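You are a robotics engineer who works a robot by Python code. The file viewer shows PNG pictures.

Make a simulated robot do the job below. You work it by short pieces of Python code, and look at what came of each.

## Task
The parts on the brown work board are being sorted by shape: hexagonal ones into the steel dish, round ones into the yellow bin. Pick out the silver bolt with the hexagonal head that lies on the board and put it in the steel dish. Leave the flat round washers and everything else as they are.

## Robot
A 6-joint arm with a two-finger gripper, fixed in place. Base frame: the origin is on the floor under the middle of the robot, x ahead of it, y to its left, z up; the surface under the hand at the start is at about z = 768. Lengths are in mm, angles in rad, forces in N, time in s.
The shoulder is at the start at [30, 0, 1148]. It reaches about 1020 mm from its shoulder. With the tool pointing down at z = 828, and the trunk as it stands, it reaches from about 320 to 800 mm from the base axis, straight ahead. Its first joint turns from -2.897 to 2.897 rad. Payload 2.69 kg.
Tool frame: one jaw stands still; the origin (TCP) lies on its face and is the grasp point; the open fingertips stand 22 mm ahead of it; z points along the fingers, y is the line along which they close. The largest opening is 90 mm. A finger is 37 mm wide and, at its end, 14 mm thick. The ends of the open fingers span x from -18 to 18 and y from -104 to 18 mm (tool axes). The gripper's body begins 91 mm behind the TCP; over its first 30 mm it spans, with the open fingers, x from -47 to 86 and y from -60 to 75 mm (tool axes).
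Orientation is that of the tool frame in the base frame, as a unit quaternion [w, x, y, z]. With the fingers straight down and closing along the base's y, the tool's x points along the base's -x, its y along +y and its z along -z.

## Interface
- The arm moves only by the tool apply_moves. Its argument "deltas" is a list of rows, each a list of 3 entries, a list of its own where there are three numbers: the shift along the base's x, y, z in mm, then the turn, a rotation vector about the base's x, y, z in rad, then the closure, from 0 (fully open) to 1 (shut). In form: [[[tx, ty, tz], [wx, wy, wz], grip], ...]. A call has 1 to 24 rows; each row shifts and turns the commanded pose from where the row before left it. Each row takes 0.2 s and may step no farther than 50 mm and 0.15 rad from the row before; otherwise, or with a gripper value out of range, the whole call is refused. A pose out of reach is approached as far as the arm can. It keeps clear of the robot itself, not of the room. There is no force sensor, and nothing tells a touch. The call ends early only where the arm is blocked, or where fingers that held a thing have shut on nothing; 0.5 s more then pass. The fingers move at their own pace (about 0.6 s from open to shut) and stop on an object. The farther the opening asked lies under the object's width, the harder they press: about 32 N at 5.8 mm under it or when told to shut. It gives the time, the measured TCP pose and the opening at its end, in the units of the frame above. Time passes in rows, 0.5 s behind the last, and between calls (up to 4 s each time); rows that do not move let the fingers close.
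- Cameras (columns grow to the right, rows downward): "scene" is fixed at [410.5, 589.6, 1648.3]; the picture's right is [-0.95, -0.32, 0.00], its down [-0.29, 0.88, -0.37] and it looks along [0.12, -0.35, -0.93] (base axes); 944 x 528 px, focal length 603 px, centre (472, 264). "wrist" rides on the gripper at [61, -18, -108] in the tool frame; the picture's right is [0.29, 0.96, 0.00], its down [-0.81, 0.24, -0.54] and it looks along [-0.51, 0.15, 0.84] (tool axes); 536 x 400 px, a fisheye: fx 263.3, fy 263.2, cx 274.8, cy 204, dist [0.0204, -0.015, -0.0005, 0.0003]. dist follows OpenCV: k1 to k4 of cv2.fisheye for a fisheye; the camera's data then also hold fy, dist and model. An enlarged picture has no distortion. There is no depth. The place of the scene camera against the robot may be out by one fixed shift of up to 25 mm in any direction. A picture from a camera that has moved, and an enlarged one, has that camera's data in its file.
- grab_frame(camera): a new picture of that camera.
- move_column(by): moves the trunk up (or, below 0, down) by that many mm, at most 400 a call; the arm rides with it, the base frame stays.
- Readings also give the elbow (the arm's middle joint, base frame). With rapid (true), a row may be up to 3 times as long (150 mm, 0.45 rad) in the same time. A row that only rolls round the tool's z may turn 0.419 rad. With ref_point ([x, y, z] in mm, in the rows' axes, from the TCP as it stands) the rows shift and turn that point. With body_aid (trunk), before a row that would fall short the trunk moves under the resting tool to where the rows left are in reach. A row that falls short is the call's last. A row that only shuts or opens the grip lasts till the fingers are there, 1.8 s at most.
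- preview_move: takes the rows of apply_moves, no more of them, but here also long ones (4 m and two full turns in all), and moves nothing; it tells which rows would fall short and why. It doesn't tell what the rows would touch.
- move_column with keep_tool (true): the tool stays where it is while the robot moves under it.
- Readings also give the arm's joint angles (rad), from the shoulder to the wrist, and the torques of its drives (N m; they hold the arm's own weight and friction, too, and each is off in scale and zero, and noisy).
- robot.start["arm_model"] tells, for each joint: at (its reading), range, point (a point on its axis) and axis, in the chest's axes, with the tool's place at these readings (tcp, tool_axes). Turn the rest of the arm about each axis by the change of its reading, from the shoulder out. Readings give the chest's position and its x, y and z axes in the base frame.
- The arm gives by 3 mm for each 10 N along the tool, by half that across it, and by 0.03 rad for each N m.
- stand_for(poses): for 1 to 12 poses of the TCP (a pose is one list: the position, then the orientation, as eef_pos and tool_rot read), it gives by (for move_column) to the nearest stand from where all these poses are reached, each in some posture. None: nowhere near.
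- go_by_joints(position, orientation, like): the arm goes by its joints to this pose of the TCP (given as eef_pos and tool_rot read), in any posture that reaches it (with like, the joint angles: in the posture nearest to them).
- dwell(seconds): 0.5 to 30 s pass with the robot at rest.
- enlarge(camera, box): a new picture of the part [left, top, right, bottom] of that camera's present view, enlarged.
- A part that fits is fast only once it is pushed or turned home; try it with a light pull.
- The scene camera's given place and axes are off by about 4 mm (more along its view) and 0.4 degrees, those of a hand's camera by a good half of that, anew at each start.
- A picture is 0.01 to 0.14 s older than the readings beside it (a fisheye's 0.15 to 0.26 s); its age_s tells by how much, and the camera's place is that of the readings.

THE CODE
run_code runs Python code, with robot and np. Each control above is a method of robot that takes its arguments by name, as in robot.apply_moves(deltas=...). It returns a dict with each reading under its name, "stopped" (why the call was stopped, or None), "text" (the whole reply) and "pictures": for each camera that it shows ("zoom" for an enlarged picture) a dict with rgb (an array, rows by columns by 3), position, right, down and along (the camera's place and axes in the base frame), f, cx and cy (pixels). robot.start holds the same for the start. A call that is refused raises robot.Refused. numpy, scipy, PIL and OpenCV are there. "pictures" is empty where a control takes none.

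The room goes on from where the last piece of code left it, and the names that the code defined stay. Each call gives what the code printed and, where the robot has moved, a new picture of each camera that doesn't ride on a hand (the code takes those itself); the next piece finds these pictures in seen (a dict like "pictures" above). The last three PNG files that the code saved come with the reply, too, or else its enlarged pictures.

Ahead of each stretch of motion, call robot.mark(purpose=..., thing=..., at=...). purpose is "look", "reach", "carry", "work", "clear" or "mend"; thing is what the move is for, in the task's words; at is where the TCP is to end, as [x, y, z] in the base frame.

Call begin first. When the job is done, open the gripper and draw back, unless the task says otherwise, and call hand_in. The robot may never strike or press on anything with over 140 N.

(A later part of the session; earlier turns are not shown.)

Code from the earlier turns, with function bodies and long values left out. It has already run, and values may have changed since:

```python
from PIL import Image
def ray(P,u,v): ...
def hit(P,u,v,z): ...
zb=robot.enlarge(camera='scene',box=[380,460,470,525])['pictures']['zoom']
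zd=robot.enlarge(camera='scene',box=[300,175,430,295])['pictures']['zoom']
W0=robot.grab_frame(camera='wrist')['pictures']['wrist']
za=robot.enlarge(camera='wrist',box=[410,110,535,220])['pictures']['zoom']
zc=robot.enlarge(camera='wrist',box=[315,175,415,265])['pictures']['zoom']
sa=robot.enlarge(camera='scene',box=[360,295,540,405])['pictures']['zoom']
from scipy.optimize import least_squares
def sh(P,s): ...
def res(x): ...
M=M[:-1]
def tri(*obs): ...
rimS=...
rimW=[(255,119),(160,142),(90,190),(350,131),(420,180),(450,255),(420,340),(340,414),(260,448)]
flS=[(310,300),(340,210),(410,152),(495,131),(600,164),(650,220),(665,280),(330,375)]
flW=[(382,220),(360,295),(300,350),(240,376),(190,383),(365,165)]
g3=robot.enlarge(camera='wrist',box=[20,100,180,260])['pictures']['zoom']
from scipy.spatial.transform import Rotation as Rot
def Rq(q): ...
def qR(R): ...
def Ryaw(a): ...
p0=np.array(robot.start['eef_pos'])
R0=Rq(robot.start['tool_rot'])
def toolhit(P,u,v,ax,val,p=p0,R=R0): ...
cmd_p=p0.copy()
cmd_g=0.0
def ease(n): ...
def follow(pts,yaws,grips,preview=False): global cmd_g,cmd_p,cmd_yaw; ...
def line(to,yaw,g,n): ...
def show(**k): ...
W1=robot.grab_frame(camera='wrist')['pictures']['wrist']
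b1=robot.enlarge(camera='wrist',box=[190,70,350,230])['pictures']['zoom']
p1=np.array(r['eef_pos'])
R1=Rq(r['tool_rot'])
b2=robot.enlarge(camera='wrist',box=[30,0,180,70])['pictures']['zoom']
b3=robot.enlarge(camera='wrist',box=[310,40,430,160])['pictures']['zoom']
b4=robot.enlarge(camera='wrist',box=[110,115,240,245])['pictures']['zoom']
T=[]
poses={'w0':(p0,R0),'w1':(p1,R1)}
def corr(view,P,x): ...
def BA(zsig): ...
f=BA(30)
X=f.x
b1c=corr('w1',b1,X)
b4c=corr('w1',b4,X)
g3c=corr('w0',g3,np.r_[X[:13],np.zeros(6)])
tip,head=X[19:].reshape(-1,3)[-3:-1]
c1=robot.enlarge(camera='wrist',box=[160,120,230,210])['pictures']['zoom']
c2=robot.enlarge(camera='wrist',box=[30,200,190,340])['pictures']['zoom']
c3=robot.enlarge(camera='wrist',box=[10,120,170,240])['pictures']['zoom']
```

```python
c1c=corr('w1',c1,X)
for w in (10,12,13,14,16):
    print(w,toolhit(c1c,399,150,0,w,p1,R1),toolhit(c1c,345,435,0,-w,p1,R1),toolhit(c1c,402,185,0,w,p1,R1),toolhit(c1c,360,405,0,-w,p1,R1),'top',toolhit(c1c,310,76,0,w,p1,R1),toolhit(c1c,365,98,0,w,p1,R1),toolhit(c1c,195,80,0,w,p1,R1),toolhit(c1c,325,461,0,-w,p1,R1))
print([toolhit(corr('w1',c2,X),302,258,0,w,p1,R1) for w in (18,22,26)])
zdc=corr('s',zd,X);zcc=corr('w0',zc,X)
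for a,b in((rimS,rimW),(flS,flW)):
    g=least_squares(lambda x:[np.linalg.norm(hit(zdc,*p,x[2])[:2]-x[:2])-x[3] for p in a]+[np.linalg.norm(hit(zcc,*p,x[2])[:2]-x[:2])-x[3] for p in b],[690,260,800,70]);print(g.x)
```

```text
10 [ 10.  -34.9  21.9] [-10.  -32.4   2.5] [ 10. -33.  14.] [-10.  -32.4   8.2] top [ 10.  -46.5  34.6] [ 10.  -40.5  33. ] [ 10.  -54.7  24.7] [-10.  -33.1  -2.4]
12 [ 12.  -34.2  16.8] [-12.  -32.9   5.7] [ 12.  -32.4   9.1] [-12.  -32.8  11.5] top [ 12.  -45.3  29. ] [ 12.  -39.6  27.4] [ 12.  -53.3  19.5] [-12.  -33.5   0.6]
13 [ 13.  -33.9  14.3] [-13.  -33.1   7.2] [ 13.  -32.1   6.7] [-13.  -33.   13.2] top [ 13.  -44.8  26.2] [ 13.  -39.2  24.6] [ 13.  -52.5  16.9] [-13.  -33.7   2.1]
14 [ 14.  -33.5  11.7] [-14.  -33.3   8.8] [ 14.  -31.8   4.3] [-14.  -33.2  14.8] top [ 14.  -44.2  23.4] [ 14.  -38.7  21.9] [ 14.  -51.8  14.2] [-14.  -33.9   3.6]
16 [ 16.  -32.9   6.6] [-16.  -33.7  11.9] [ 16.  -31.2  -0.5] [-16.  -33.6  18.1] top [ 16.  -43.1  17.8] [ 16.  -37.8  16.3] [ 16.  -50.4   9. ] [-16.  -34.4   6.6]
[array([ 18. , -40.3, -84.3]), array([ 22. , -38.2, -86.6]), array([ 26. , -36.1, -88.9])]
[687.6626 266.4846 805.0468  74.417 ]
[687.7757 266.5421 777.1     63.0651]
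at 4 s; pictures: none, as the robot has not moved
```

```python
d=R1.apply([-7,5.5,0]);tg=cmd_p+np.array([d[0],d[1],-64.7])
robot.mark(purpose='reach',thing='silver bolt with the hexagonal head',at=[float(v) for v in tg])
n=7;s=ease(n)[1:];sx=np.minimum(1,ease(n)[1:]*1.6)
st=cmd_p.copy()
r=follow([st+(tg-st)*np.array([a,a,b]) for a,b in zip(sx,s)],[49]*n,[0.62]*2+[0.72]*(n-2))
p2=np.array(r['eef_pos']);R2=Rq(r['tool_rot'])
W2=robot.grab_frame(camera='wrist')['pictures']['wrist']
d1=robot.enlarge(camera='wrist',box=[190,100,350,260])['pictures']['zoom']
d2=robot.enlarge(camera='wrist',box=[330,60,480,210])['pictures']['zoom']
show(W2=W2,d1=d1,d2=d2)
```

```text
t: 5.8
eef_pos: [475.9, 595.5, 789.7]
tool_rot: [-0.001, -0.414, 0.91, -0.001]
gripper_width: 24.7
joint angles: [-0.93, 1.344, 0.0, 0.801, -0.003, 0.995, 0.079]
joint torques: [0.95, -29.86, -0.52, -7.77, -0.11, -0.63, -0.1]
elbow: [273.0, 323.8, 1202.0]
joints allow a turn about the tool's z of: [2.793, -2.967]
trunk travel left (down, up): [-216.0, 324.0]
chest position: [2.7, 2.5, 1147.6]
chest axes: [[1.0, 0.0, -0.002], [0.0, 1.0, -0.0023], [0.002, 0.0023, 1.0]]
W2 {'position': array([448.5, 537.1, 897.7]), 'right': array([-0.9112,  0.4118, -0.0017]), 'down': array([0.347 , 0.7702, 0.5351]), 'along': array([ 0.2217,  0.4871, -0.8447]), 'f': 263.3, 'cx': 274.8, 'cy': 204.0, 'fy': 263.2, 'dist': array([ 0.0204, -0.015 , -0.0005,  0.0003]), 'model': 'fisheye', 'age_s': 0.226}
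d1 {'position': array([448.5, 537.1, 897.7]), 'right': array([-0.9112,  0.4118, -0.0017]), 'down': array([0.347 , 0.7702, 0.5351]), 'along': array([ 0.2217,  0.4871, -0.8447]), 'f': 811.4, 'cx': 284.8, 'cy': 352.2, 'age_s': 0.226}
d2 {'position': array([448.5, 537.1, 897.7]), 'right': array([-0.9112,  0.4118, -0.0017]), 'down': array([0.347 , 0.7702, 0.5351]), 'along': array([ 0.2217,  0.4871, -0.8447]), 'f': 580.6, 'cx': -123.6, 'cy': 491.0, 'age_s': 0.226}
at 6 s; pictures: scene, W2.png, d1.png, d2.png
```

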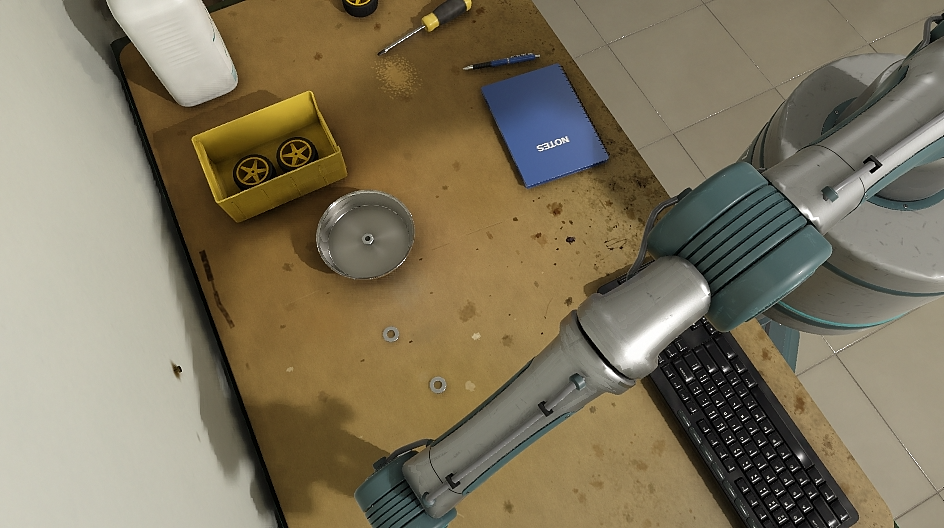

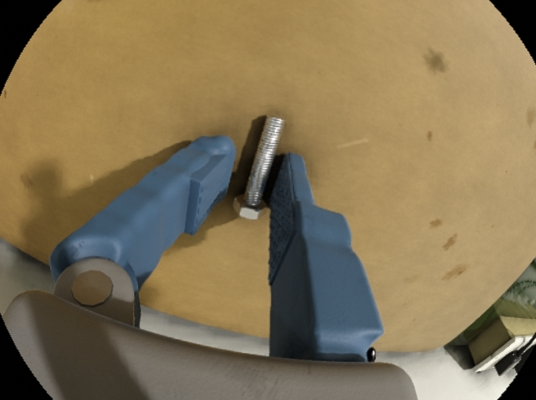

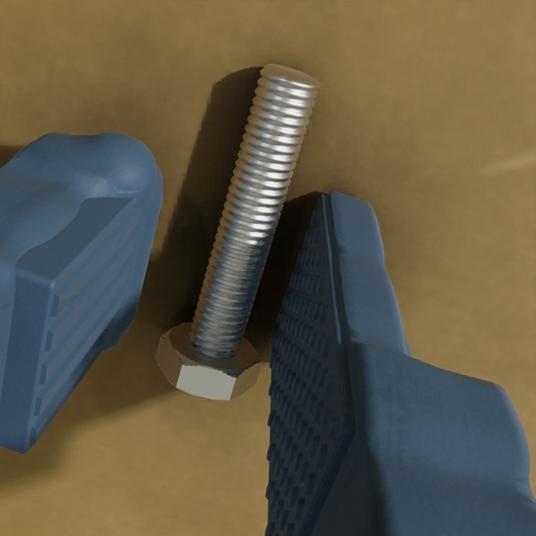

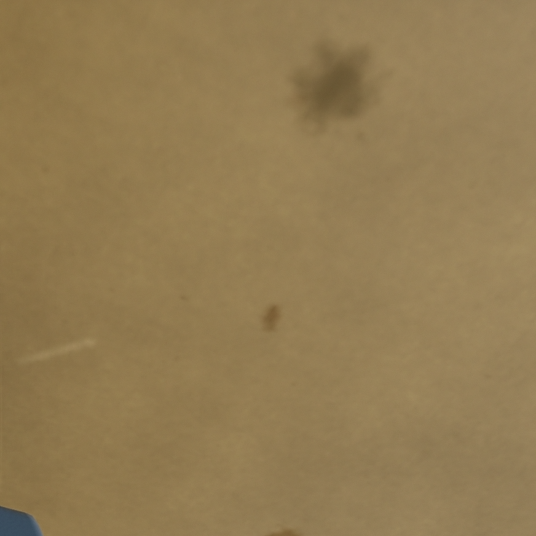

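```python
poses['w2']=(p2,R2)
d1c=corr('w2',d1,X);d2c=corr('w2',d2,X);b3c=corr('w1',b3,X)
print(cmd_p)
for z in (764,766,768):
    print(z,[ (hit(b3c,*a,z)-hit(d2c,*b,z)).round(1)[:2] for a,b in (((294.5,405),(271.5,317)),((333,185),(334,86)),((121,429.5),(95,342)))],(hit(b1c,297.5,172,z+5)-hit(d1c,291,78,z+5)).round(1),(hit(b1c,240,373,z+9)-hit(d1c,207,362,z+9)).round(1))
    print('  bolt in tool',R2.inv().apply(hit(d1c,291,78,z+5)-p2),R2.inv().apply(hit(d1c,207,362,z+9)-p2))
print(R0.inv().apply(W0['position']-p0),R1.inv().apply(W1['position']-p1),R2.inv().apply(W2['position']-p2))
```

```text
[474.453  593.8907 785.3   ]
764 [array([-1.9,  4. ]), array([-2.6,  2.9]), array([-1. ,  3.5])] [0.2 2.7 0. ] [0.4 3.7 0. ]
  bolt in tool [33.9708 -8.6624 20.7987] [-18.0923  -8.6879  16.6608]
766 [array([-2.3,  4.2]), array([-3. ,  2.9]), array([-1.2,  3.7])] [0.3 2.7 0. ] [0.6 4.  0. ]
  bolt in tool [34.4366 -8.8182 18.8001] [-16.7771  -8.8482  14.6644]
768 [array([-2.6,  4.4]), array([-3.4,  3. ]), array([-1.3,  3.8])] [0.3 2.8 0. ] [0.8 4.2 0. ]
  bolt in tool [34.9023 -8.974  16.8014] [-15.4618  -9.0086  12.668 ]
[  59.4189  -16.7    -109.3814] [  59.5403  -16.5967 -109.2262] [  62.3141  -17.8222 -107.8177]
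at 6 s; pictures: none, as the robot has not moved
```

```python
Rg=Ryaw(49);st=cmd_p.copy()
pts=[st+Rg.apply(v) for v in ([2,0,-3.5],[8,-0.5,-3.5],[8.5,-3,-3.0],[8.5,-3,-3.0],[8.5,-3,-3.0])]
robot.mark(purpose='reach',thing='silver bolt with the hexagonal head',at=[float(v) for v in pts[-1]])
r=follow(pts,[49]*5,[0.72,0.72,0.76,0.86,1.0])
p3=np.array(r['eef_pos']);R3=Rq(r['tool_rot'])
e1=robot.enlarge(camera='wrist',box=[190,100,350,260])['pictures']['zoom']
show(e1=e1)
```

```text
t: 7.3
eef_pos: [471.8, 587.7, 789.4]
tool_rot: [0.001, -0.413, 0.911, 0.002]
gripper_width: 0.0
joint angles: [-0.927, 1.306, 0.0, 0.883, 0.002, 0.948, 0.075]
joint torques: [0.7, -33.14, -0.77, -8.7, -0.32, -0.07, -0.03]
elbow: [270.3, 321.7, 1218.3]
joints allow a turn about the tool's z of: [2.793, -2.967]
trunk travel left (down, up): [-216.0, 324.0]
chest position: [3.2, 3.6, 1147.0]
chest axes: [[1.0, 0.0, -0.0026], [0.0, 1.0, -0.0031], [0.0026, 0.0031, 1.0]]
e1 {'position': array([444.1, 530.2, 898.9]), 'right': array([-0.9095,  0.4158, -0.    ]), 'down': array([0.3505, 0.7666, 0.5381]), 'along': array([ 0.2238,  0.4894, -0.8429]), 'f': 811.4, 'cx': 284.8, 'cy': 352.2, 'age_s': 0.248}
at 7 s; pictures: scene, e1.png
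```

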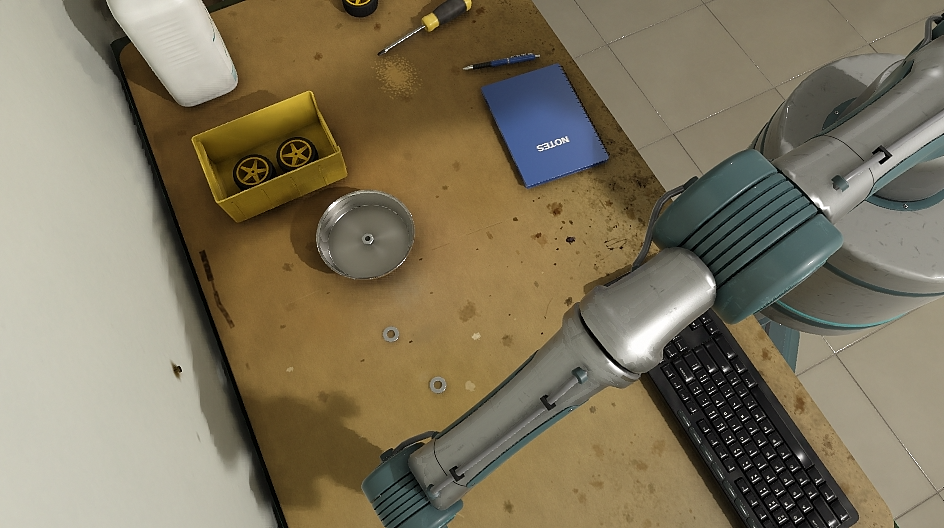

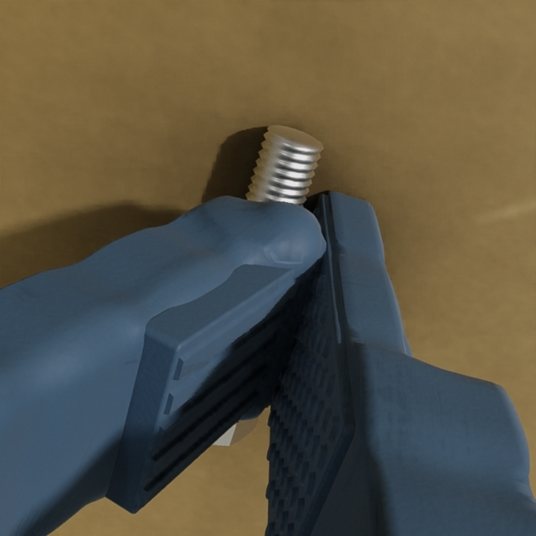

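```python
W3=robot.grab_frame(camera='wrist')['pictures']['wrist']
e2=robot.enlarge(camera='wrist',box=[235,120,315,200])['pictures']['zoom']
e3=robot.enlarge(camera='wrist',box=[60,100,300,320])['pictures']['zoom']
show(W3=W3,e2=e2,e3=e3)
# camera in tool axes
CT=dict(position=np.array([62.6,-18.9,-108.]),right=np.array([0.2876,0.9577,0]),down=np.array([-0.8082,0.2427,-0.5365]),along=np.array([-0.5138,0.1543,0.8439]))
dR=Rot.from_rotvec(X[9:12])
for k in('right','down','along'):CT[k]=dR.apply(CT[k])
def TC(P): Q=dict(P);Q.update(CT);return Q
def th(P,u,v,ax,val):
    o,d=ray(TC(P),u,v);return (o+d*(val-o[ax])/d[ax]).round(1)
for n,P,pts in (('90',g3,[(362,198),(363,260),(378,366)]),('36',b4,[(421,176),(347,269),(326,455)]),('24.7',d1,[(135,197),(52,280),(27,452)]),('0',e1,[(297,268),(176,346),(135,513)])):
    print(n,th(P,*pts[0],0,13.5),th(P,*pts[1],0,13.5),th(P,*pts[2],0,-13.5))
for uv in [(326,245),(315,218),(290,203),(262,201),(222,196)]: print(uv,[th(e1,*uv,0,w) for w in (10,13.5,16,18.5)])
print('bolt',[th(e1,295,139,2,z) for z in (15,17,20,23)],[th(d1,291,78,2,z) for z in (15,17,20,23)])
print('head corner',[th(e1,229,445,2,z) for z in (3,6,9,12)],[th(d1,229,400,2,z) for z in (3,6,9,12)])
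```

```text
W3 {'position': array([444.1, 530.2, 898.9]), 'right': array([-0.9095,  0.4158, -0.    ]), 'down': array([0.3505, 0.7666, 0.5381]), 'along': array([ 0.2238,  0.4894, -0.8429]), 'f': 263.3, 'cx': 274.8, 'cy': 204.0, 'fy': 263.2, 'dist': array([ 0.0204, -0.015 , -0.0005,  0.0003]), 'model': 'fisheye', 'age_s': 0.248}
e2 {'position': array([444.1, 530.2, 898.9]), 'right': array([-0.9095,  0.4158, -0.    ]), 'down': array([0.3505, 0.7666, 0.5381]), 'along': array([ 0.2238,  0.4894, -0.8429]), 'f': 1689.5, 'cx': 266.6, 'cy': 561.6, 'age_s': 0.248}
e3 {'position': array([444.1, 530.2, 898.9]), 'right': array([-0.9095,  0.4158, -0.    ]), 'down': array([0.3505, 0.7666, 0.5381]), 'along': array([ 0.2238,  0.4894, -0.8429]), 'f': 425.0, 'cx': 492.3, 'cy': 251.6, 'age_s': 0.248}
90 [ 13.5 -86.   -4. ] [ 13.5 -70.3 -29.9] [-13.5 -70.8 -28.1]
36 [ 13.5 -36.9   6.3] [ 13.5 -38.2 -23.4] [-13.5 -38.  -22.8]
24.7 [ 13.5 -26.9   4.9] [ 13.5 -32.  -24.4] [-13.5 -31.6 -23.9]
0 [13.5 -2.1 -3.8] [ 13.5 -16.5 -31.6] [-13.5 -15.9 -30.6]
(326, 245) [array([10. ,  4.3, 15.1]), array([13.5,  2.8,  6.9]), array([16. ,  1.7,  1.1]), array([18.5,  0.6, -4.8])]
(315, 218) [array([10. ,  2.8, 25.4]), array([13.5,  1.3, 16.5]), array([16. ,  0.3, 10.1]), array([18.5, -0.7,  3.8])]
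(290, 203) [array([10. , -1.8, 29. ]), array([13.5, -3. , 19.9]), array([16. , -3.8, 13.4]), array([18.5, -4.6,  6.9])]
(262, 201) [array([10. , -7. , 26.2]), array([13.5, -7.8, 17.3]), array([16. , -8.3, 10.9]), array([18.5, -8.9,  4.5])]
(222, 196) [array([ 10. , -14. ,  23.3]), array([ 13.5, -14.3,  14.6]), array([ 16. , -14.6,   8.4]), array([ 18.5, -14.8,   2.1])]
bolt [array([25.6, -5.9, 15. ]), array([25. , -5.7, 17. ]), array([24.1, -5.4, 20. ]), array([23.2, -5.1, 23. ])] [array([34.1, -9.2, 15. ]), array([33.7, -9. , 17. ]), array([33. , -8.8, 20. ]), array([32.3, -8.6, 23. ])]
head corner [array([-26. ,  -2.1,   3. ]), array([-28.4,  -1.6,   6. ]), array([-30.8,  -1.2,   9. ]), array([-33.2,  -0.7,  12. ])] [array([-16.6,  -4.5,   3. ]), array([-18.8,  -4.1,   6. ]), array([-20.9,  -3.8,   9. ]), array([-23. ,  -3.4,  12. ])]
at 7 s; pictures: W3.png, e2.png, e3.png
```

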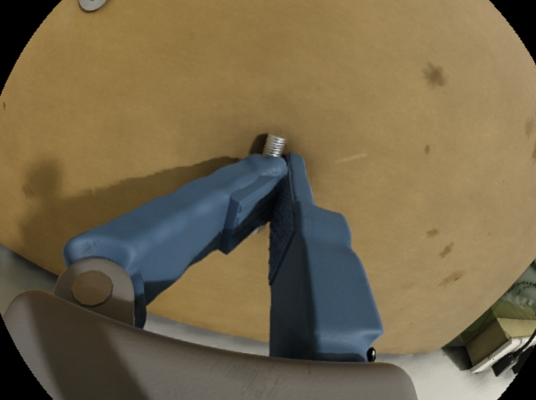

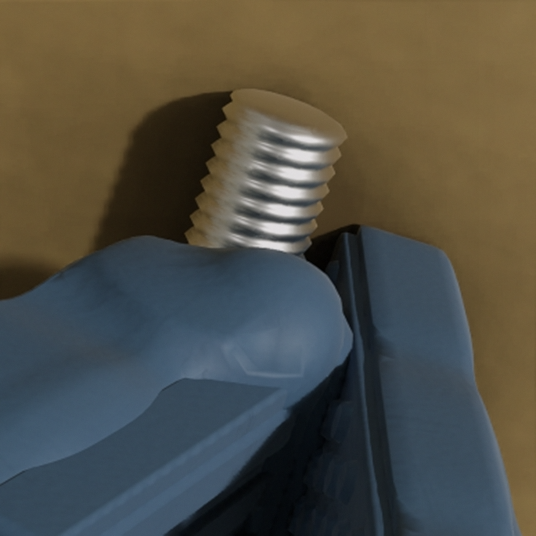

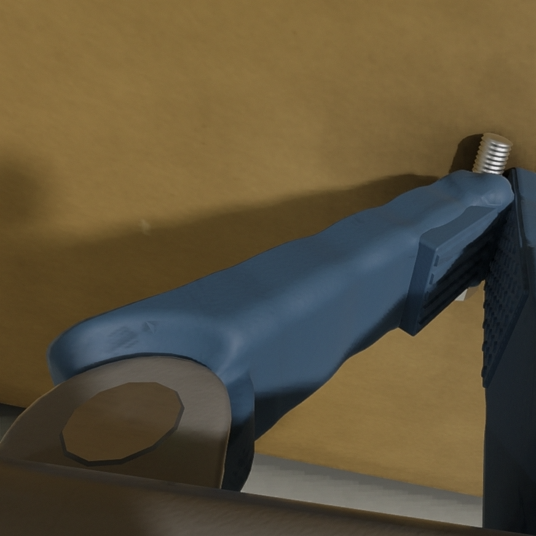

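```python
import cv2
def thx(P,u,v,w):
    o,d=ray(TC(P),u,v);return (o+d*(w-o[0])/d[0])[1:]
# refine the corner pixels by viewing crops
sts=[('90',g3,[(362,198),(363,260),(378,366)]),('36',b4,[(421,176),(347,269),(326,455)]),('24.7',d1,[(135,197),(52,280),(27,452)]),('0',e1,[(297,268),(176,346),(135,513)])]
def rot(a):return np.array([[np.cos(a),np.sin(a)],[-np.sin(a),np.cos(a)]])
def rs(x):
    piv=x[:2];w=x[2];A=x[3:5];B=x[5:7];an=[x[7],0,x[8],x[9]];r=[]
    for (n,P,pts),a in zip(sts,an):
        r+=list(thx(P,*pts[0],w)-piv-rot(a)@A)+list(thx(P,*pts[1],w)-piv-rot(a)@B)+list(thx(P,*pts[2],-w)-piv-rot(a)@B)
    return r
ff=least_squares(rs,[-42,-80,13.5,5,85,4,55,-.6,.13,.43]);print(ff.x,np.round(ff.fun,1))
piv=ff.x[:2];an=[ff.x[7],0,ff.x[8],ff.x[9]]
def sil(P):
    im=P['rgb'].astype(int);m=((im[...,2]-im[...,0])>5).astype(np.uint8)
    m=cv2.morphologyEx(m,cv2.MORPH_OPEN,np.ones((5,5)))
    cs,_=cv2.findContours(m,cv2.RETR_EXTERNAL,cv2.CHAIN_APPROX_NONE)
    c=np.vstack([c[:,0] for c in cs if len(c)>300]);return c[(c.min(1)>2)&(c.max(1)<533)]
cols=[(255,0,0),(0,160,0),(0,0,255),(0,0,0)]
out=[]
for w in (12,14,16,18):
    im=np.full((600,400,3),255,np.uint8)
    for k in range(-60,-19,5): cv2.line(im,((k+65)*10,0),((k+65)*10,599),(220,220,220));cv2.putText(im,str(k),((k+65)*10-10,12),0,.35,(0,0,0))
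    for k in range(-20,36,5): cv2.line(im,(0,(k+22)*10),(399,(k+22)*10),(220,220,220));cv2.putText(im,str(k),(0,(k+22)*10),0,.35,(0,0,0))
    for (n,P,_),a,c in zip(sts,an,cols):
        for u,v in sil(P):
            q=piv+rot(-a)@(thx(P,u,v,w)-piv);cv2.circle(im,(int((q[0]+65)*10),int((q[1]+22)*10)),1,c,-1)
    cv2.putText(im,'w=%d'%w,(150,590),0,.7,(0,0,0));out.append(im)
Image.fromarray(np.hstack(out)).save('prof.png')
for w in (14,14.5,15,15.5,16):print(w,thx(b1,320,303,w),thx(b1,272,440,-w),thx(b1,329,299,w),thx(b1,366,310,w))
```

```text
[-44.8546 -78.0996  13.1555   7.9474  85.4375   6.6239  55.0418  -0.601
   0.1174   0.4269] [ 0.2 -0.2 -0.1 -0.4 -0.1  0.5 -0.1 -0.3 -0.1  0.3  0.3 -0.1 -0.  -0.1
 -0.3  0.4  0.3 -0.   0.3  0.5 -0.5 -0.3  0.1 -0.3]
14 [ 2.6126 25.8218] [ 1.8722 21.8067] [ 4.5014 29.1954] [11.7636 29.0855]
14.5 [ 2.3913 24.4451] [ 2.0078 22.6541] [ 4.2607 27.784 ] [11.4482 27.6751]
15 [ 2.17   23.0683] [ 2.1434 23.5014] [ 4.0199 26.3725] [11.1327 26.2648]
15.5 [ 1.9487 21.6915] [ 2.2789 24.3487] [ 3.7792 24.961 ] [10.8172 24.8544]
16 [ 1.7273 20.3148] [ 2.4145 25.196 ] [ 3.5384 23.5495] [10.5017 23.4441]
at 7 s; pictures: prof.png
```

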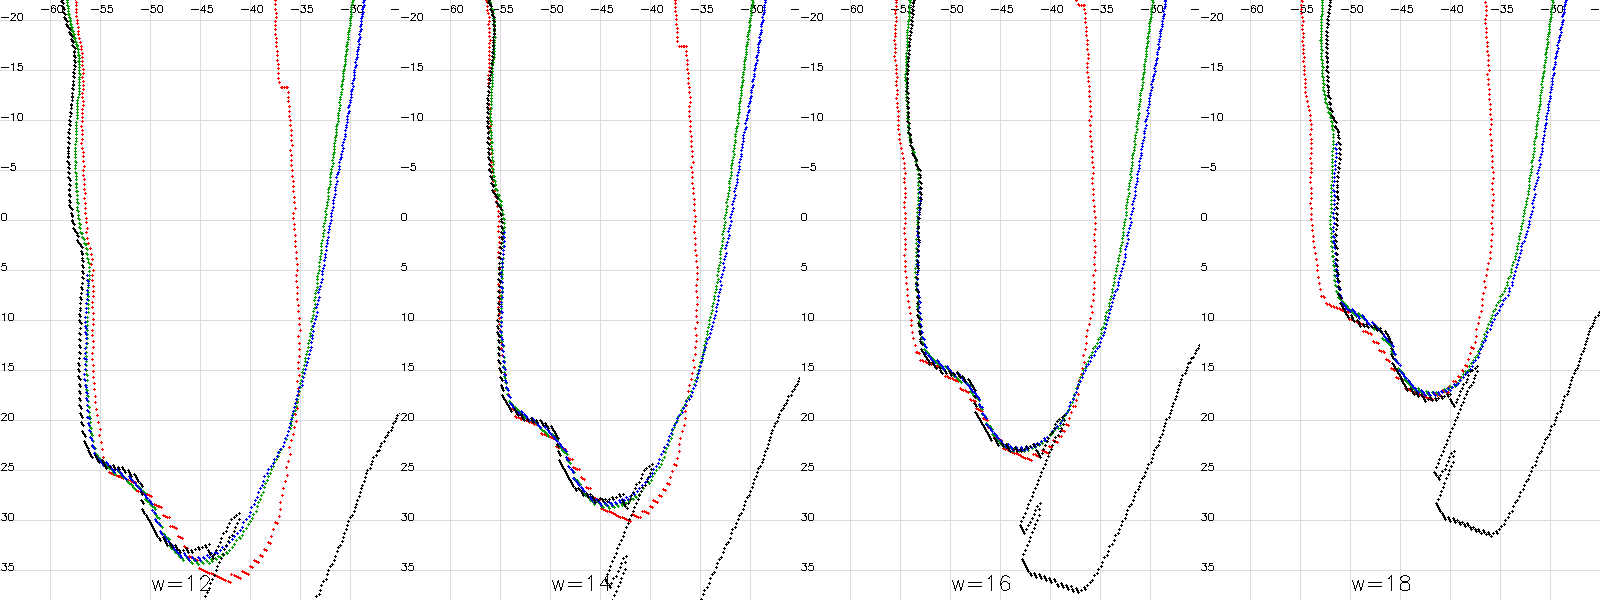

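```python
cmd_R=Ryaw(49)
def Rt(yaw,t): return Ryaw(yaw)*Rot.from_euler('x',-t,degrees=True)
def go(pts,Rs,grips,preview=False):
    global cmd_p,cmd_R,cmd_g
    rows=[];p=cmd_p;R=cmd_R
    for q,Q,g in zip(pts,Rs,grips):
        rows.append([[float(v) for v in (np.array(q)-p)],[float(v) for v in (Q*R.inv()).as_rotvec()],float(g)]);p=np.array(q,float);R=Q
    if preview: return robot.preview_move(deltas=rows)['text']
    r=robot.apply_moves(deltas=rows);cmd_p=p;cmd_R=R;cmd_g=grips[-1];print(r['text']);return r
st=cmd_p.copy()
loc=[[0,0.5,-8],[-2,1.5,-15],[-10,2.5,-16],[-17,2.5,-13],[-19,2.5,-7],[-19,2.5,-2.5],[-19,2.5,-0.3]]
tl=[0.5,4,9,13,14,14,14];gr=[1,.72,.72,.72,.72,.72,.72]
pts=[st+Rg.apply(v) for v in loc];Rs=[Rt(49,t) for t in tl]
pv=go(pts,Rs,gr,True);print(pv)
if 'every row' in pv:
    robot.mark(purpose='mend',thing='silver bolt with the hexagonal head',at=[float(v) for v in pts[-1]])
    r=go(pts,Rs,gr);print(cmd_p)
    p4=np.array(r['eef_pos']);R4=Rq(r['tool_rot'])
    W4=robot.grab_frame(camera='wrist')['pictures']['wrist']
    f1=robot.enlarge(camera='wrist',box=[190,70,330,210])['pictures']['zoom']
    show(W4=W4,f1=f1)
```

```text
every row is in reach
t: 9.1
eef_pos: [482.5, 602.0, 792.1]
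tool_rot: [-0.051, -0.409, 0.904, 0.11]
gripper_width: 24.1
joint angles: [-0.85, 1.389, 0.0, 0.716, 0.279, 1.054, -0.141]
joint torques: [-1.0, -31.26, -0.86, -8.93, 0.21, -0.99, -0.07]
elbow: [298.5, 303.6, 1180.4]
joints allow a turn about the tool's z of: [3.142, -2.793]
trunk travel left (down, up): [-216.0, 324.0]
chest position: [3.1, 2.3, 1147.4]
chest axes: [[1.0, -0.0001, -0.0023], [0.0001, 1.0, -0.0021], [0.0023, 0.0021, 1.0]]
[481.719  601.4871 788.6   ]
W4 {'position': array([475.3, 528.4, 892.3]), 'right': array([-0.8892,  0.3958,  0.2297]), 'down': array([0.4519, 0.6798, 0.5776]), 'along': array([ 0.0725,  0.6174, -0.7833]), 'f': 263.3, 'cx': 274.8, 'cy': 204.0, 'fy': 263.2, 'dist': array([ 0.0204, -0.015 , -0.0005,  0.0003]), 'model': 'fisheye', 'age_s': 0.226}
f1 {'position': array([475.3, 528.4, 892.3]), 'right': array([-0.8892,  0.3958,  0.2297]), 'down': array([0.4519, 0.6798, 0.5776]), 'along': array([ 0.0725,  0.6174, -0.7833]), 'f': 892.5, 'cx': 327.1, 'cy': 514.7, 'age_s': 0.226}
at 9 s; pictures: scene, W4.png, f1.png
```

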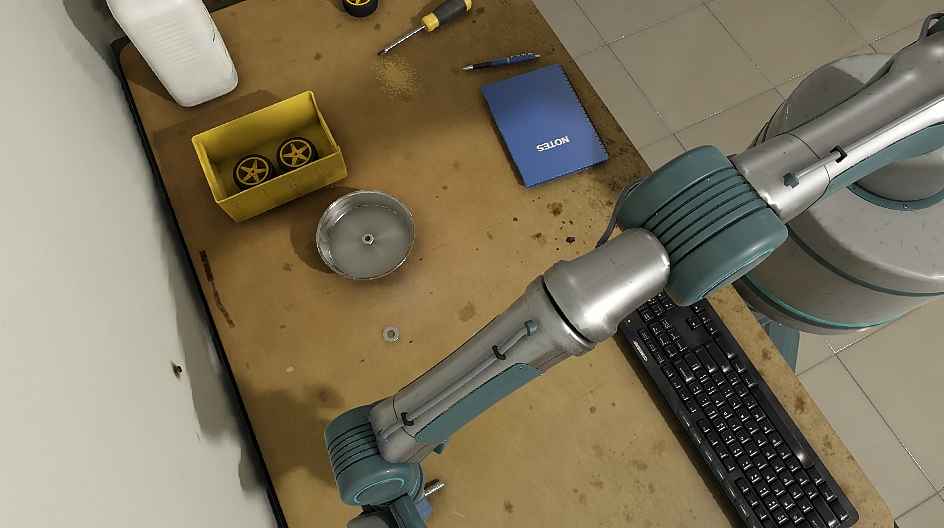

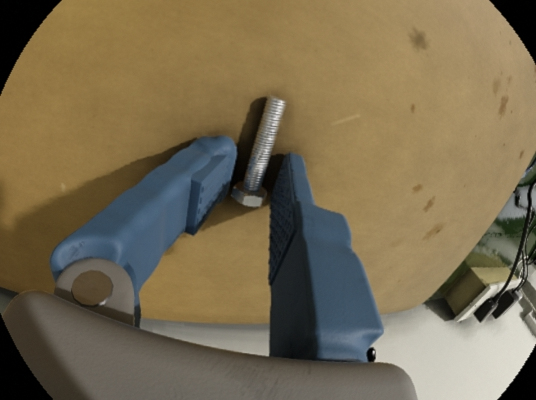

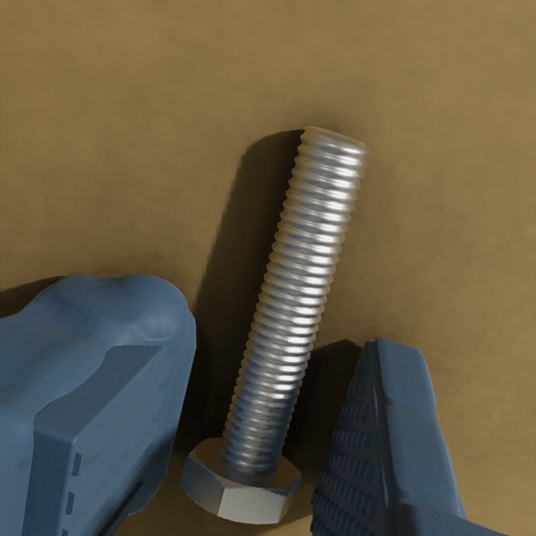

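```python
st=cmd_p.copy();pts=[st+Rg.apply([0,-1.5,0])]*2
robot.mark(purpose='mend',thing='silver bolt with the hexagonal head',at=[float(v) for v in pts[-1]])
r=go(pts,[cmd_R]*2,[0.80,1.0])
p5=np.array(r['eef_pos']);R5=Rq(r['tool_rot'])
f2=robot.enlarge(camera='wrist',box=[190,80,340,230])['pictures']['zoom']
show(f2=f2)
```

```text
t: 9.7
eef_pos: [483.2, 601.2, 790.9]
tool_rot: [-0.051, -0.41, 0.904, 0.109]
gripper_width: 17.2
joint angles: [-0.85, 1.391, 0.0, 0.712, 0.278, 1.056, -0.141]
joint torques: [0.51, -33.18, -0.2, -7.7, 0.22, -0.32, -0.07]
elbow: [298.9, 305.0, 1180.8]
joints allow a turn about the tool's z of: [3.142, -2.793]
trunk travel left (down, up): [-216.0, 324.0]
chest position: [3.3, 2.6, 1148.5]
chest axes: [[1.0, 0.0, -0.0028], [0.0, 1.0, -0.0027], [0.0028, 0.0027, 1.0]]
f2 {'position': array([477.4, 528.2, 892. ]), 'right': array([-0.8884,  0.3977,  0.2294]), 'down': array([0.4532, 0.6803, 0.576 ]), 'along': array([ 0.073 ,  0.6157, -0.7846]), 'f': 847.4, 'cx': 304.9, 'cy': 447.7, 'age_s': 0.241}
at 10 s; pictures: scene, f2.png
```

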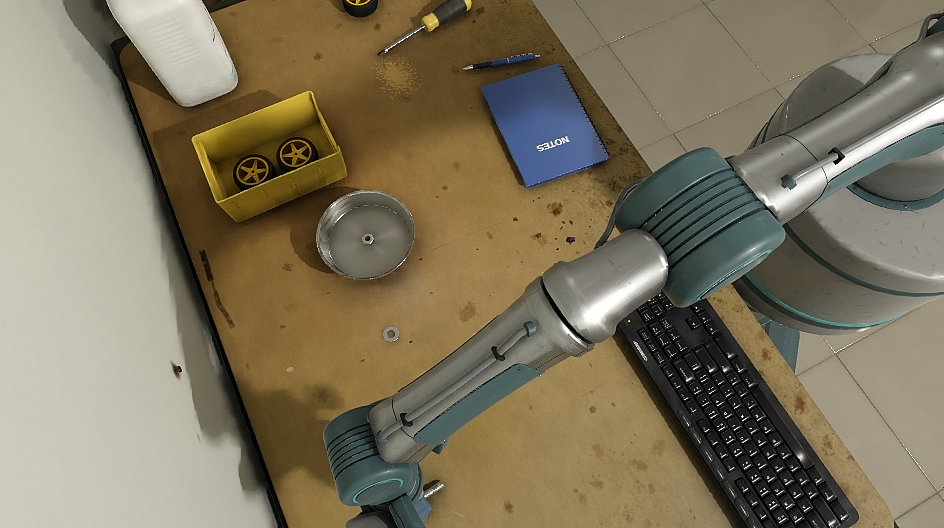

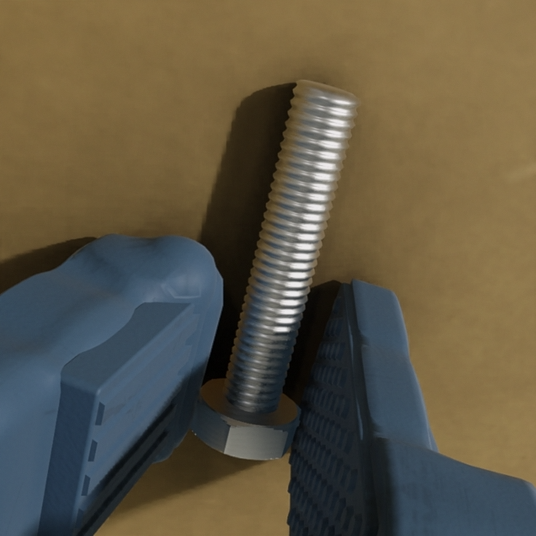

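```python
z_grasp=cmd_p[2];st=cmd_p.copy()
robot.mark(purpose='carry',thing='silver bolt with the hexagonal head',at=[705,253,808])
r=go([st+[0,0,h] for h in (4,14,28)],[cmd_R]*3,[1.0]*3)
p6=np.array(r['eef_pos']);R6=Rq(r['tool_rot']);c6=(cmd_p.copy(),cmd_R)
f3=robot.enlarge(camera='wrist',box=[190,80,340,230])['pictures']['zoom']
s3=robot.enlarge(camera='scene',box=[380,460,470,527])['pictures']['zoom']
show(f3=f3,s3=s3)
```

```text
t: 10.8
eef_pos: [482.9, 601.7, 818.8]
tool_rot: [-0.052, -0.409, 0.904, 0.109]
gripper_width: 15.8
joint angles: [-0.848, 1.337, 0.0, 0.75, 0.276, 1.073, -0.136]
joint torques: [0.03, -36.4, -0.68, -9.37, 0.32, -0.05, -0.05]
elbow: [295.1, 303.8, 1203.6]
joints allow a turn about the tool's z of: [3.142, -2.793]
trunk travel left (down, up): [-216.0, 324.0]
chest position: [3.7, 3.1, 1148.4]
chest axes: [[1.0, 0.0, -0.0031], [0.0, 1.0, -0.0031], [0.0031, 0.0031, 1.0]]
f3 {'position': array([476.7, 527.3, 919.4]), 'right': array([-0.8882,  0.3978,  0.23  ]), 'down': array([0.4538, 0.6814, 0.5743]), 'along': array([ 0.0718,  0.6144, -0.7857]), 'f': 847.4, 'cx': 304.9, 'cy': 447.7, 'age_s': 0.244}
s3 {'position': array([ 410.5,  589.6, 1648.3]), 'right': array([-0.9486, -0.3165,  0.    ]), 'down': array([-0.2946,  0.883 , -0.3653]), 'along': array([ 0.1156, -0.3466, -0.9309]), 'f': 4749.0, 'cx': 842.4, 'cy': -1544.6, 'age_s': 0.109}
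at 11 s; pictures: scene, f3.png, s3.png
```

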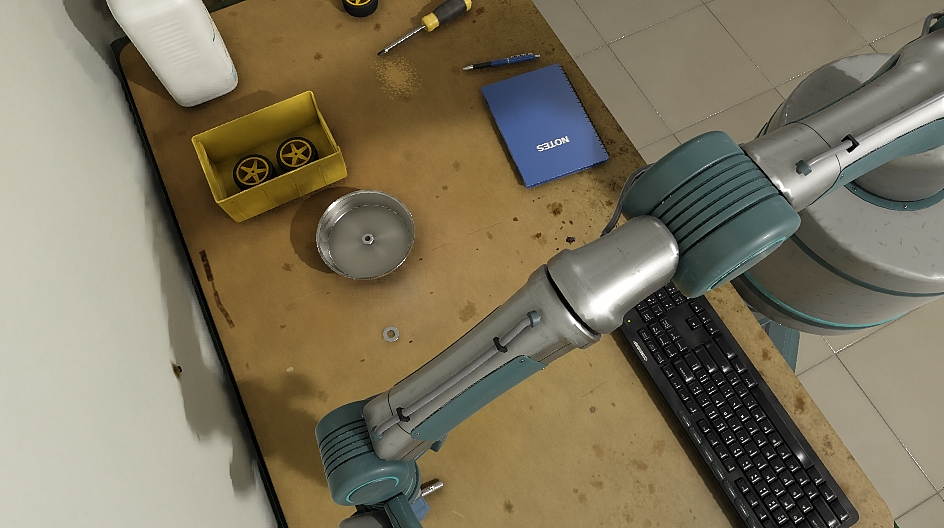

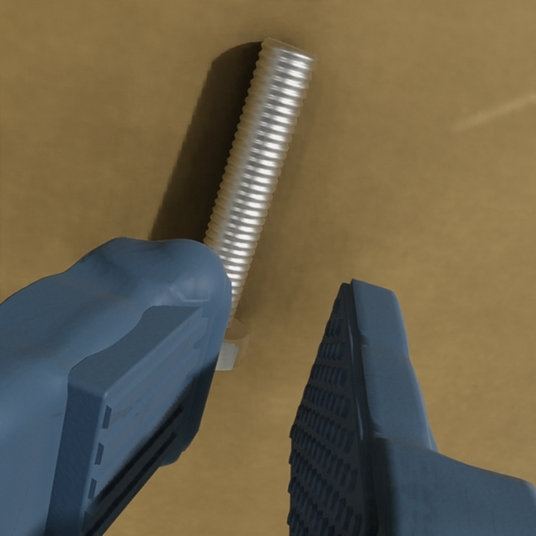

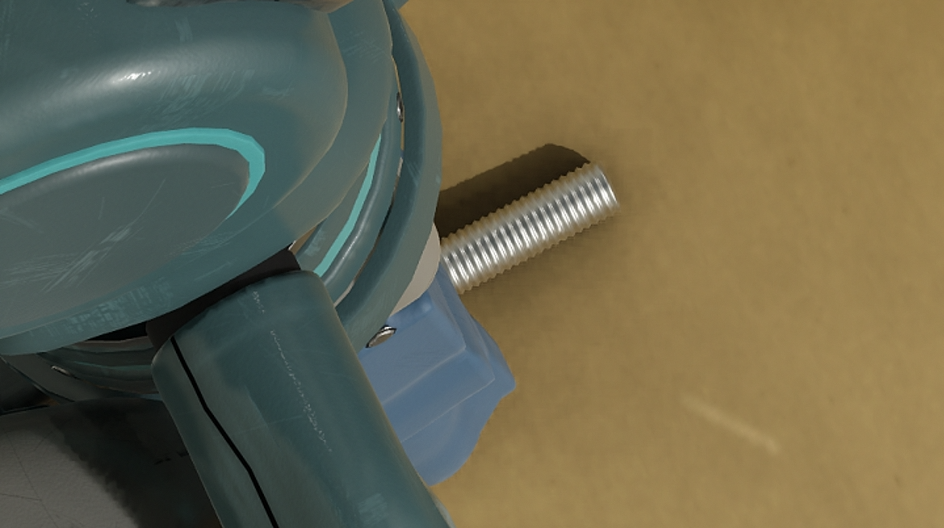

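```python
print(r['stopped'])
q=robot.grab_frame(camera='wrist');print(q['text']);W6=q['pictures']['wrist']
f4=robot.enlarge(camera='wrist',box=[190,80,340,230])['pictures']['zoom']
f5=robot.enlarge(camera='wrist',box=[195,125,265,215])['pictures']['zoom']
show(W6=W6,f4=f4,f5=f5)
```

```text
None
taken
W6 {'position': array([476.4, 527. , 919.4]), 'right': array([-0.8883,  0.3977,  0.2298]), 'down': array([0.4536, 0.6811, 0.5749]), 'along': array([ 0.0722,  0.6148, -0.7853]), 'f': 263.3, 'cx': 274.8, 'cy': 204.0, 'fy': 263.2, 'dist': array([ 0.0204, -0.015 , -0.0005,  0.0003]), 'model': 'fisheye', 'age_s': 0.236}
f4 {'position': array([476.4, 527. , 919.4]), 'right': array([-0.8883,  0.3977,  0.2298]), 'down': array([0.4536, 0.6811, 0.5749]), 'along': array([ 0.0722,  0.6148, -0.7853]), 'f': 847.4, 'cx': 304.9, 'cy': 447.7, 'age_s': 0.236}
f5 {'position': array([476.4, 527. , 919.4]), 'right': array([-0.8883,  0.3977,  0.2298]), 'down': array([0.4536, 0.6811, 0.5749]), 'along': array([ 0.0722,  0.6148, -0.7853]), 'f': 1480.6, 'cx': 533.6, 'cy': 471.7, 'age_s': 0.236}
at 11 s; pictures: W6.png, f4.png, f5.png
```

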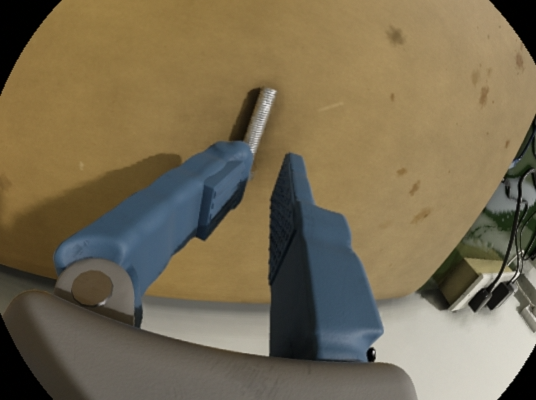

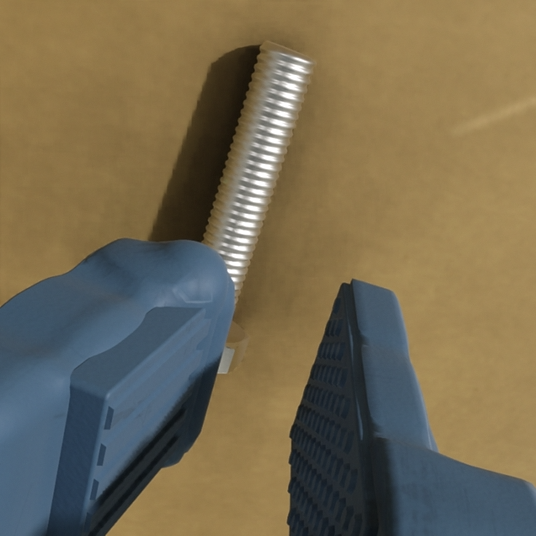

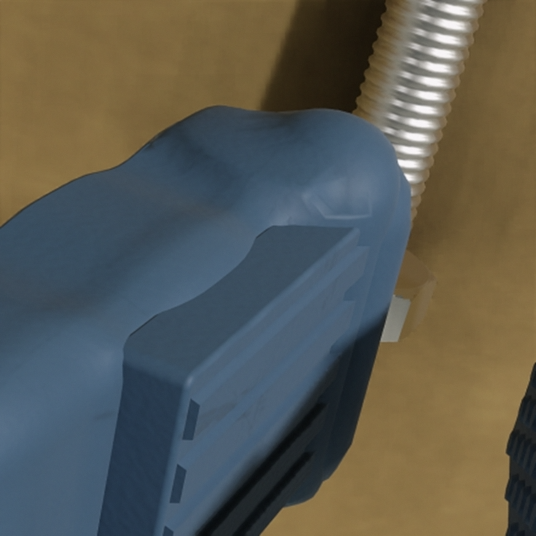

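```python
q=robot.dwell(seconds=0.5);print(q['text'])
f6=robot.enlarge(camera='wrist',box=[190,80,340,230])['pictures']['zoom']
show(f6=f6)
B=ff.x[5:7]
def ang(P,u,v):
    q=thx(P,u,v,ff.x[2])-piv;return np.arctan2(q[0],q[1])-np.arctan2(B[0],B[1])
for n,P,uv in (('36.1',b4,(347,269)),('24.7',d1,(52,280)),('24.1',f1,(72,442)),('17.2',f2,(97,391)),('15.8',f3,(104,397)),('later',f4,(106,398)),('0',e1,(176,346))):
    a=ang(P,*uv);print(n,a,35.8-92.7*(np.sin(a+0.036)-0.036))
Image.fromarray(np.hstack([cv2.resize(f1['rgb'][376:536,150:350],None,fx=4,fy=4,interpolation=cv2.INTER_CUBIC),cv2.resize(f2['rgb'][330:490,150:350],None,fx=4,fy=4,interpolation=cv2.INTER_CUBIC)])).point(lambda v:255*(v/255)**0.6).save('cmp.png')
```

```text
t: 11.9
eef_pos: [482.5, 601.4, 818.6]
tool_rot: [-0.052, -0.409, 0.904, 0.109]
gripper_width: 0.1
joint angles: [-0.848, 1.335, 0.0, 0.754, 0.276, 1.07, -0.138]
joint torques: [-0.15, -35.44, -0.55, -9.13, 0.33, -0.17, -0.03]
elbow: [295.1, 303.8, 1203.6]
trunk travel left (down, up): [-216.0, 324.0]
chest position: [3.6, 3.1, 1148.4]
chest axes: [[1.0, 0.0, -0.0031], [0.0, 1.0, -0.0031], [0.0031, 0.0031, 1.0]]
f6 {'position': array([476.4, 527. , 919.3]), 'right': array([-0.8883,  0.3977,  0.2297]), 'down': array([0.4536, 0.6811, 0.5748]), 'along': array([ 0.0722,  0.6148, -0.7854]), 'f': 847.4, 'cx': 304.9, 'cy': 447.7, 'age_s': 0.244}
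36.1 -0.0031932600345432466 36.096560704682844
24.7 0.1112379812349509 25.537501733949412
24.1 0.12401560908023845 24.366973768552754
17.2 0.19691086961927118 17.74104165653201
15.8 0.21840005610738283 15.807871224084394
later 0.2231633318661178 15.380793543745963
0 0.42256851857626304 -1.8978427229914416
at 12 s; pictures: scene, f6.png, cmp.png
```

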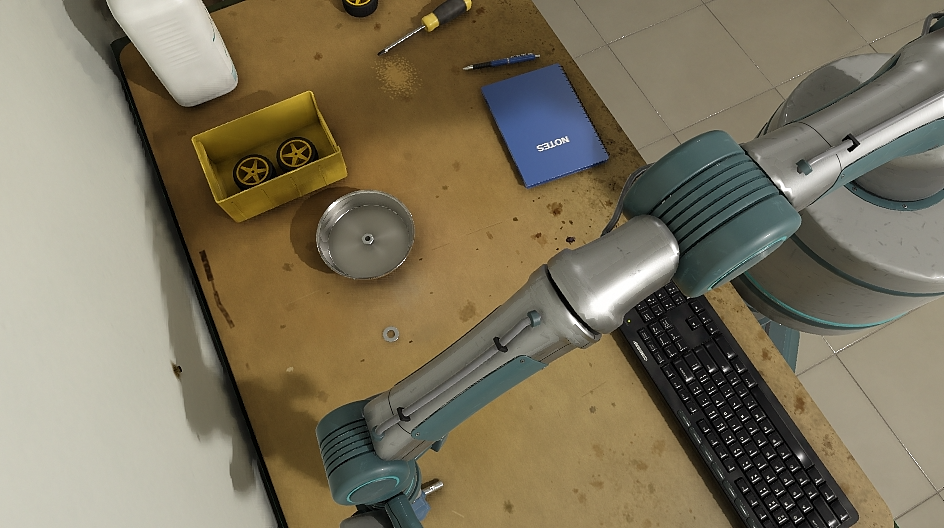

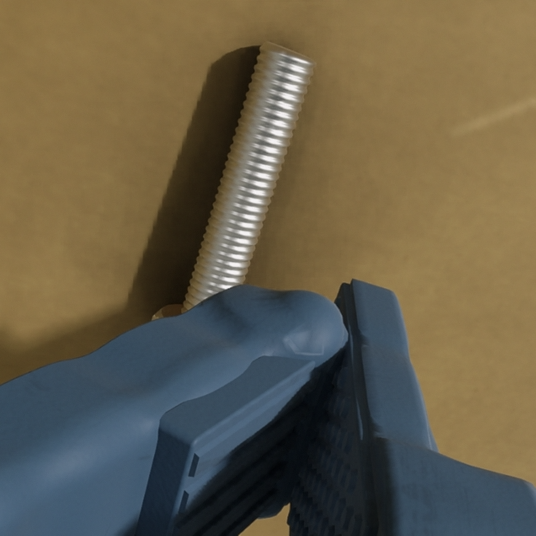

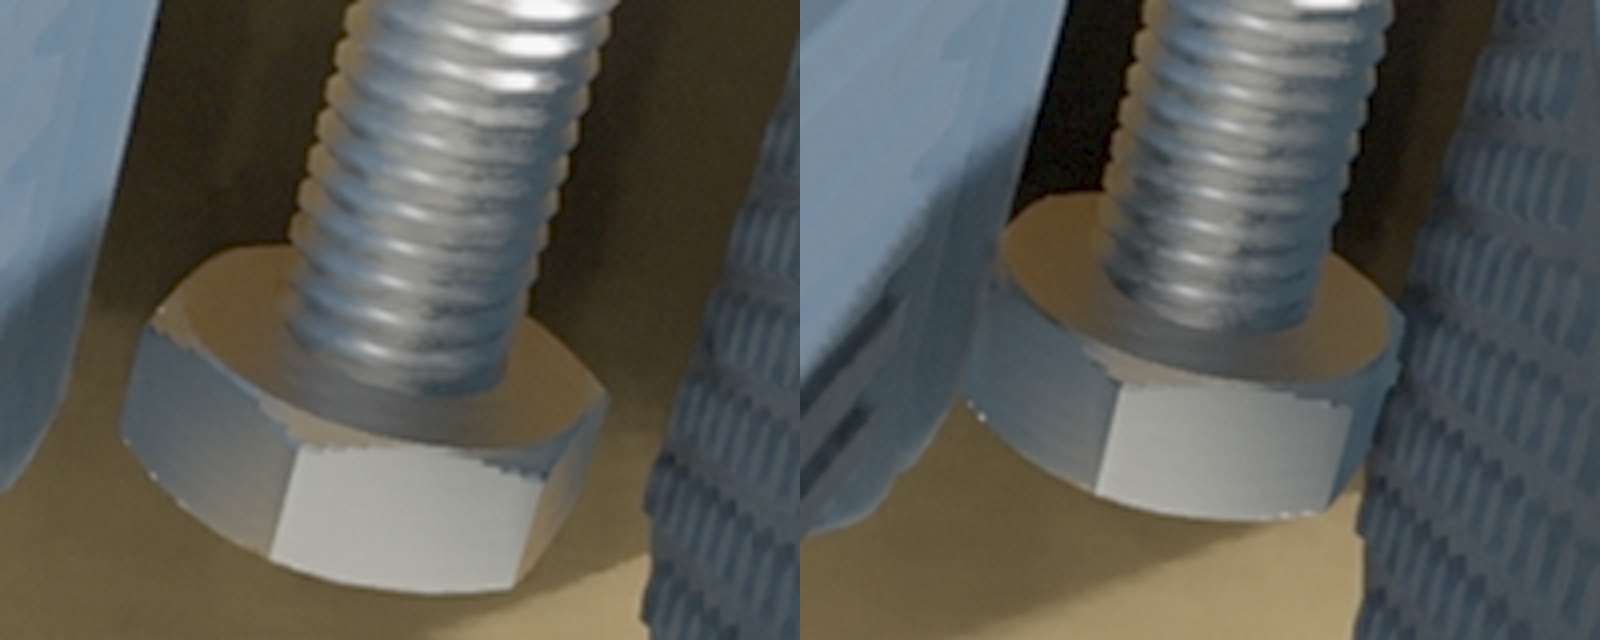

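```python
def WC(P,p,R):
    Q=dict(P);Q['position']=p+R.apply(CT['position']+[0,-0.5,-2.5])
    for k in('right','down','along'):Q[k]=R.apply(CT[k])
    return Q
pg=cmd_p-[0,0,28]
zt=788.3-23.3
for n,P,p,t,h in (('f1',f1,pg+Rg.apply([0,1.5,-1]),(334,139),(272,524)),('f2',f2,pg,(328,91),(282,457)),('f4',f4,cmd_p,(289,52),(229,374))):
    Q=WC(P,p,cmd_R);print(n,Rg.inv().apply(hit(Q,*t,zt+5)-pg),Rg.inv().apply(hit(Q,*h,zt+16.5)-pg))
Q=WC(f6,cmd_p,cmd_R);print([Rg.inv().apply(hit(Q,*uv,zt+7.5)-pg) for uv in ((190,282),(243,283),(225,168),(275,180))])
Q=WC(f1,pg+Rg.apply([0,1.5,-1]),cmd_R);print([Rg.inv().apply(hit(Q,*uv,zt+7.5)-pg) for uv in ((234,395),(293,408),(271,250),(333,265))],Rg.inv().apply(hit(Q,279,522,zt+16.5)-pg))
```

```text
f1 [42.298  -6.1597 18.6   ] [-12.8837  -2.0356   7.1   ]
f2 [43.0487 -5.6477 18.6   ] [-11.648    1.0597   7.1   ]
f4 [42.7371 -4.8949 18.6   ] [-12.9891  -3.0118   7.1   ]
[array([  0.2287, -12.459 ,  16.1   ]), array([ 1.9659, -2.5432, 16.1   ]), array([ 22.3111, -11.2359,  16.1   ]), array([22.2695, -1.976 , 16.1   ])]
[array([  3.7597, -10.9095,  16.1   ]), array([ 3.1731, -1.2338, 16.1   ]), array([ 26.6111, -11.2284,  16.1   ]), array([26.4677, -1.9079, 16.1   ])] [-12.3597  -1.0215   7.1   ]
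at 12 s; pictures: none, as the robot has not moved
```

```python
loc=[[-0.5,0,-26.5],[-2,-0.3,-21],[-3.5,-0.6,-13],[-4,-0.6,-5.5],[-4,-0.6,-0.7]]
pts=[pg+Rg.apply(v) for v in loc]
robot.mark(purpose='mend',thing='silver bolt with the hexagonal head',at=[float(v) for v in pts[-1]])
r=go(pts,[cmd_R]*5,[0.71]*5);print(cmd_p)
h1=robot.enlarge(camera='wrist',box=[190,80,340,230])['pictures']['zoom']
show(h1=h1)
```

```text
t: 13.3
eef_pos: [486.6, 604.3, 793.9]
tool_rot: [-0.052, -0.408, 0.904, 0.112]
gripper_width: 25.7
joint angles: [-0.846, 1.401, 0.0, 0.686, 0.283, 1.07, -0.143]
joint torques: [-1.14, -33.57, -0.85, -8.75, 0.24, -0.13, -0.08]
elbow: [298.8, 304.4, 1178.6]
joints allow a turn about the tool's z of: [3.142, -2.793]
trunk travel left (down, up): [-216.0, 324.0]
chest position: [3.3, 2.7, 1148.5]
chest axes: [[1.0, 0.0, -0.0028], [0.0, 1.0, -0.0028], [0.0028, 0.0028, 1.0]]
[485.9281 603.1282 789.3   ]
h1 {'position': array([480.9, 529.3, 892.2]), 'right': array([-0.8875,  0.3968,  0.2342]), 'down': array([0.4554, 0.6778, 0.5773]), 'along': array([ 0.0704,  0.619 , -0.7822]), 'f': 847.4, 'cx': 304.9, 'cy': 447.7, 'age_s': 0.23}
at 13 s; pictures: scene, h1.png
```

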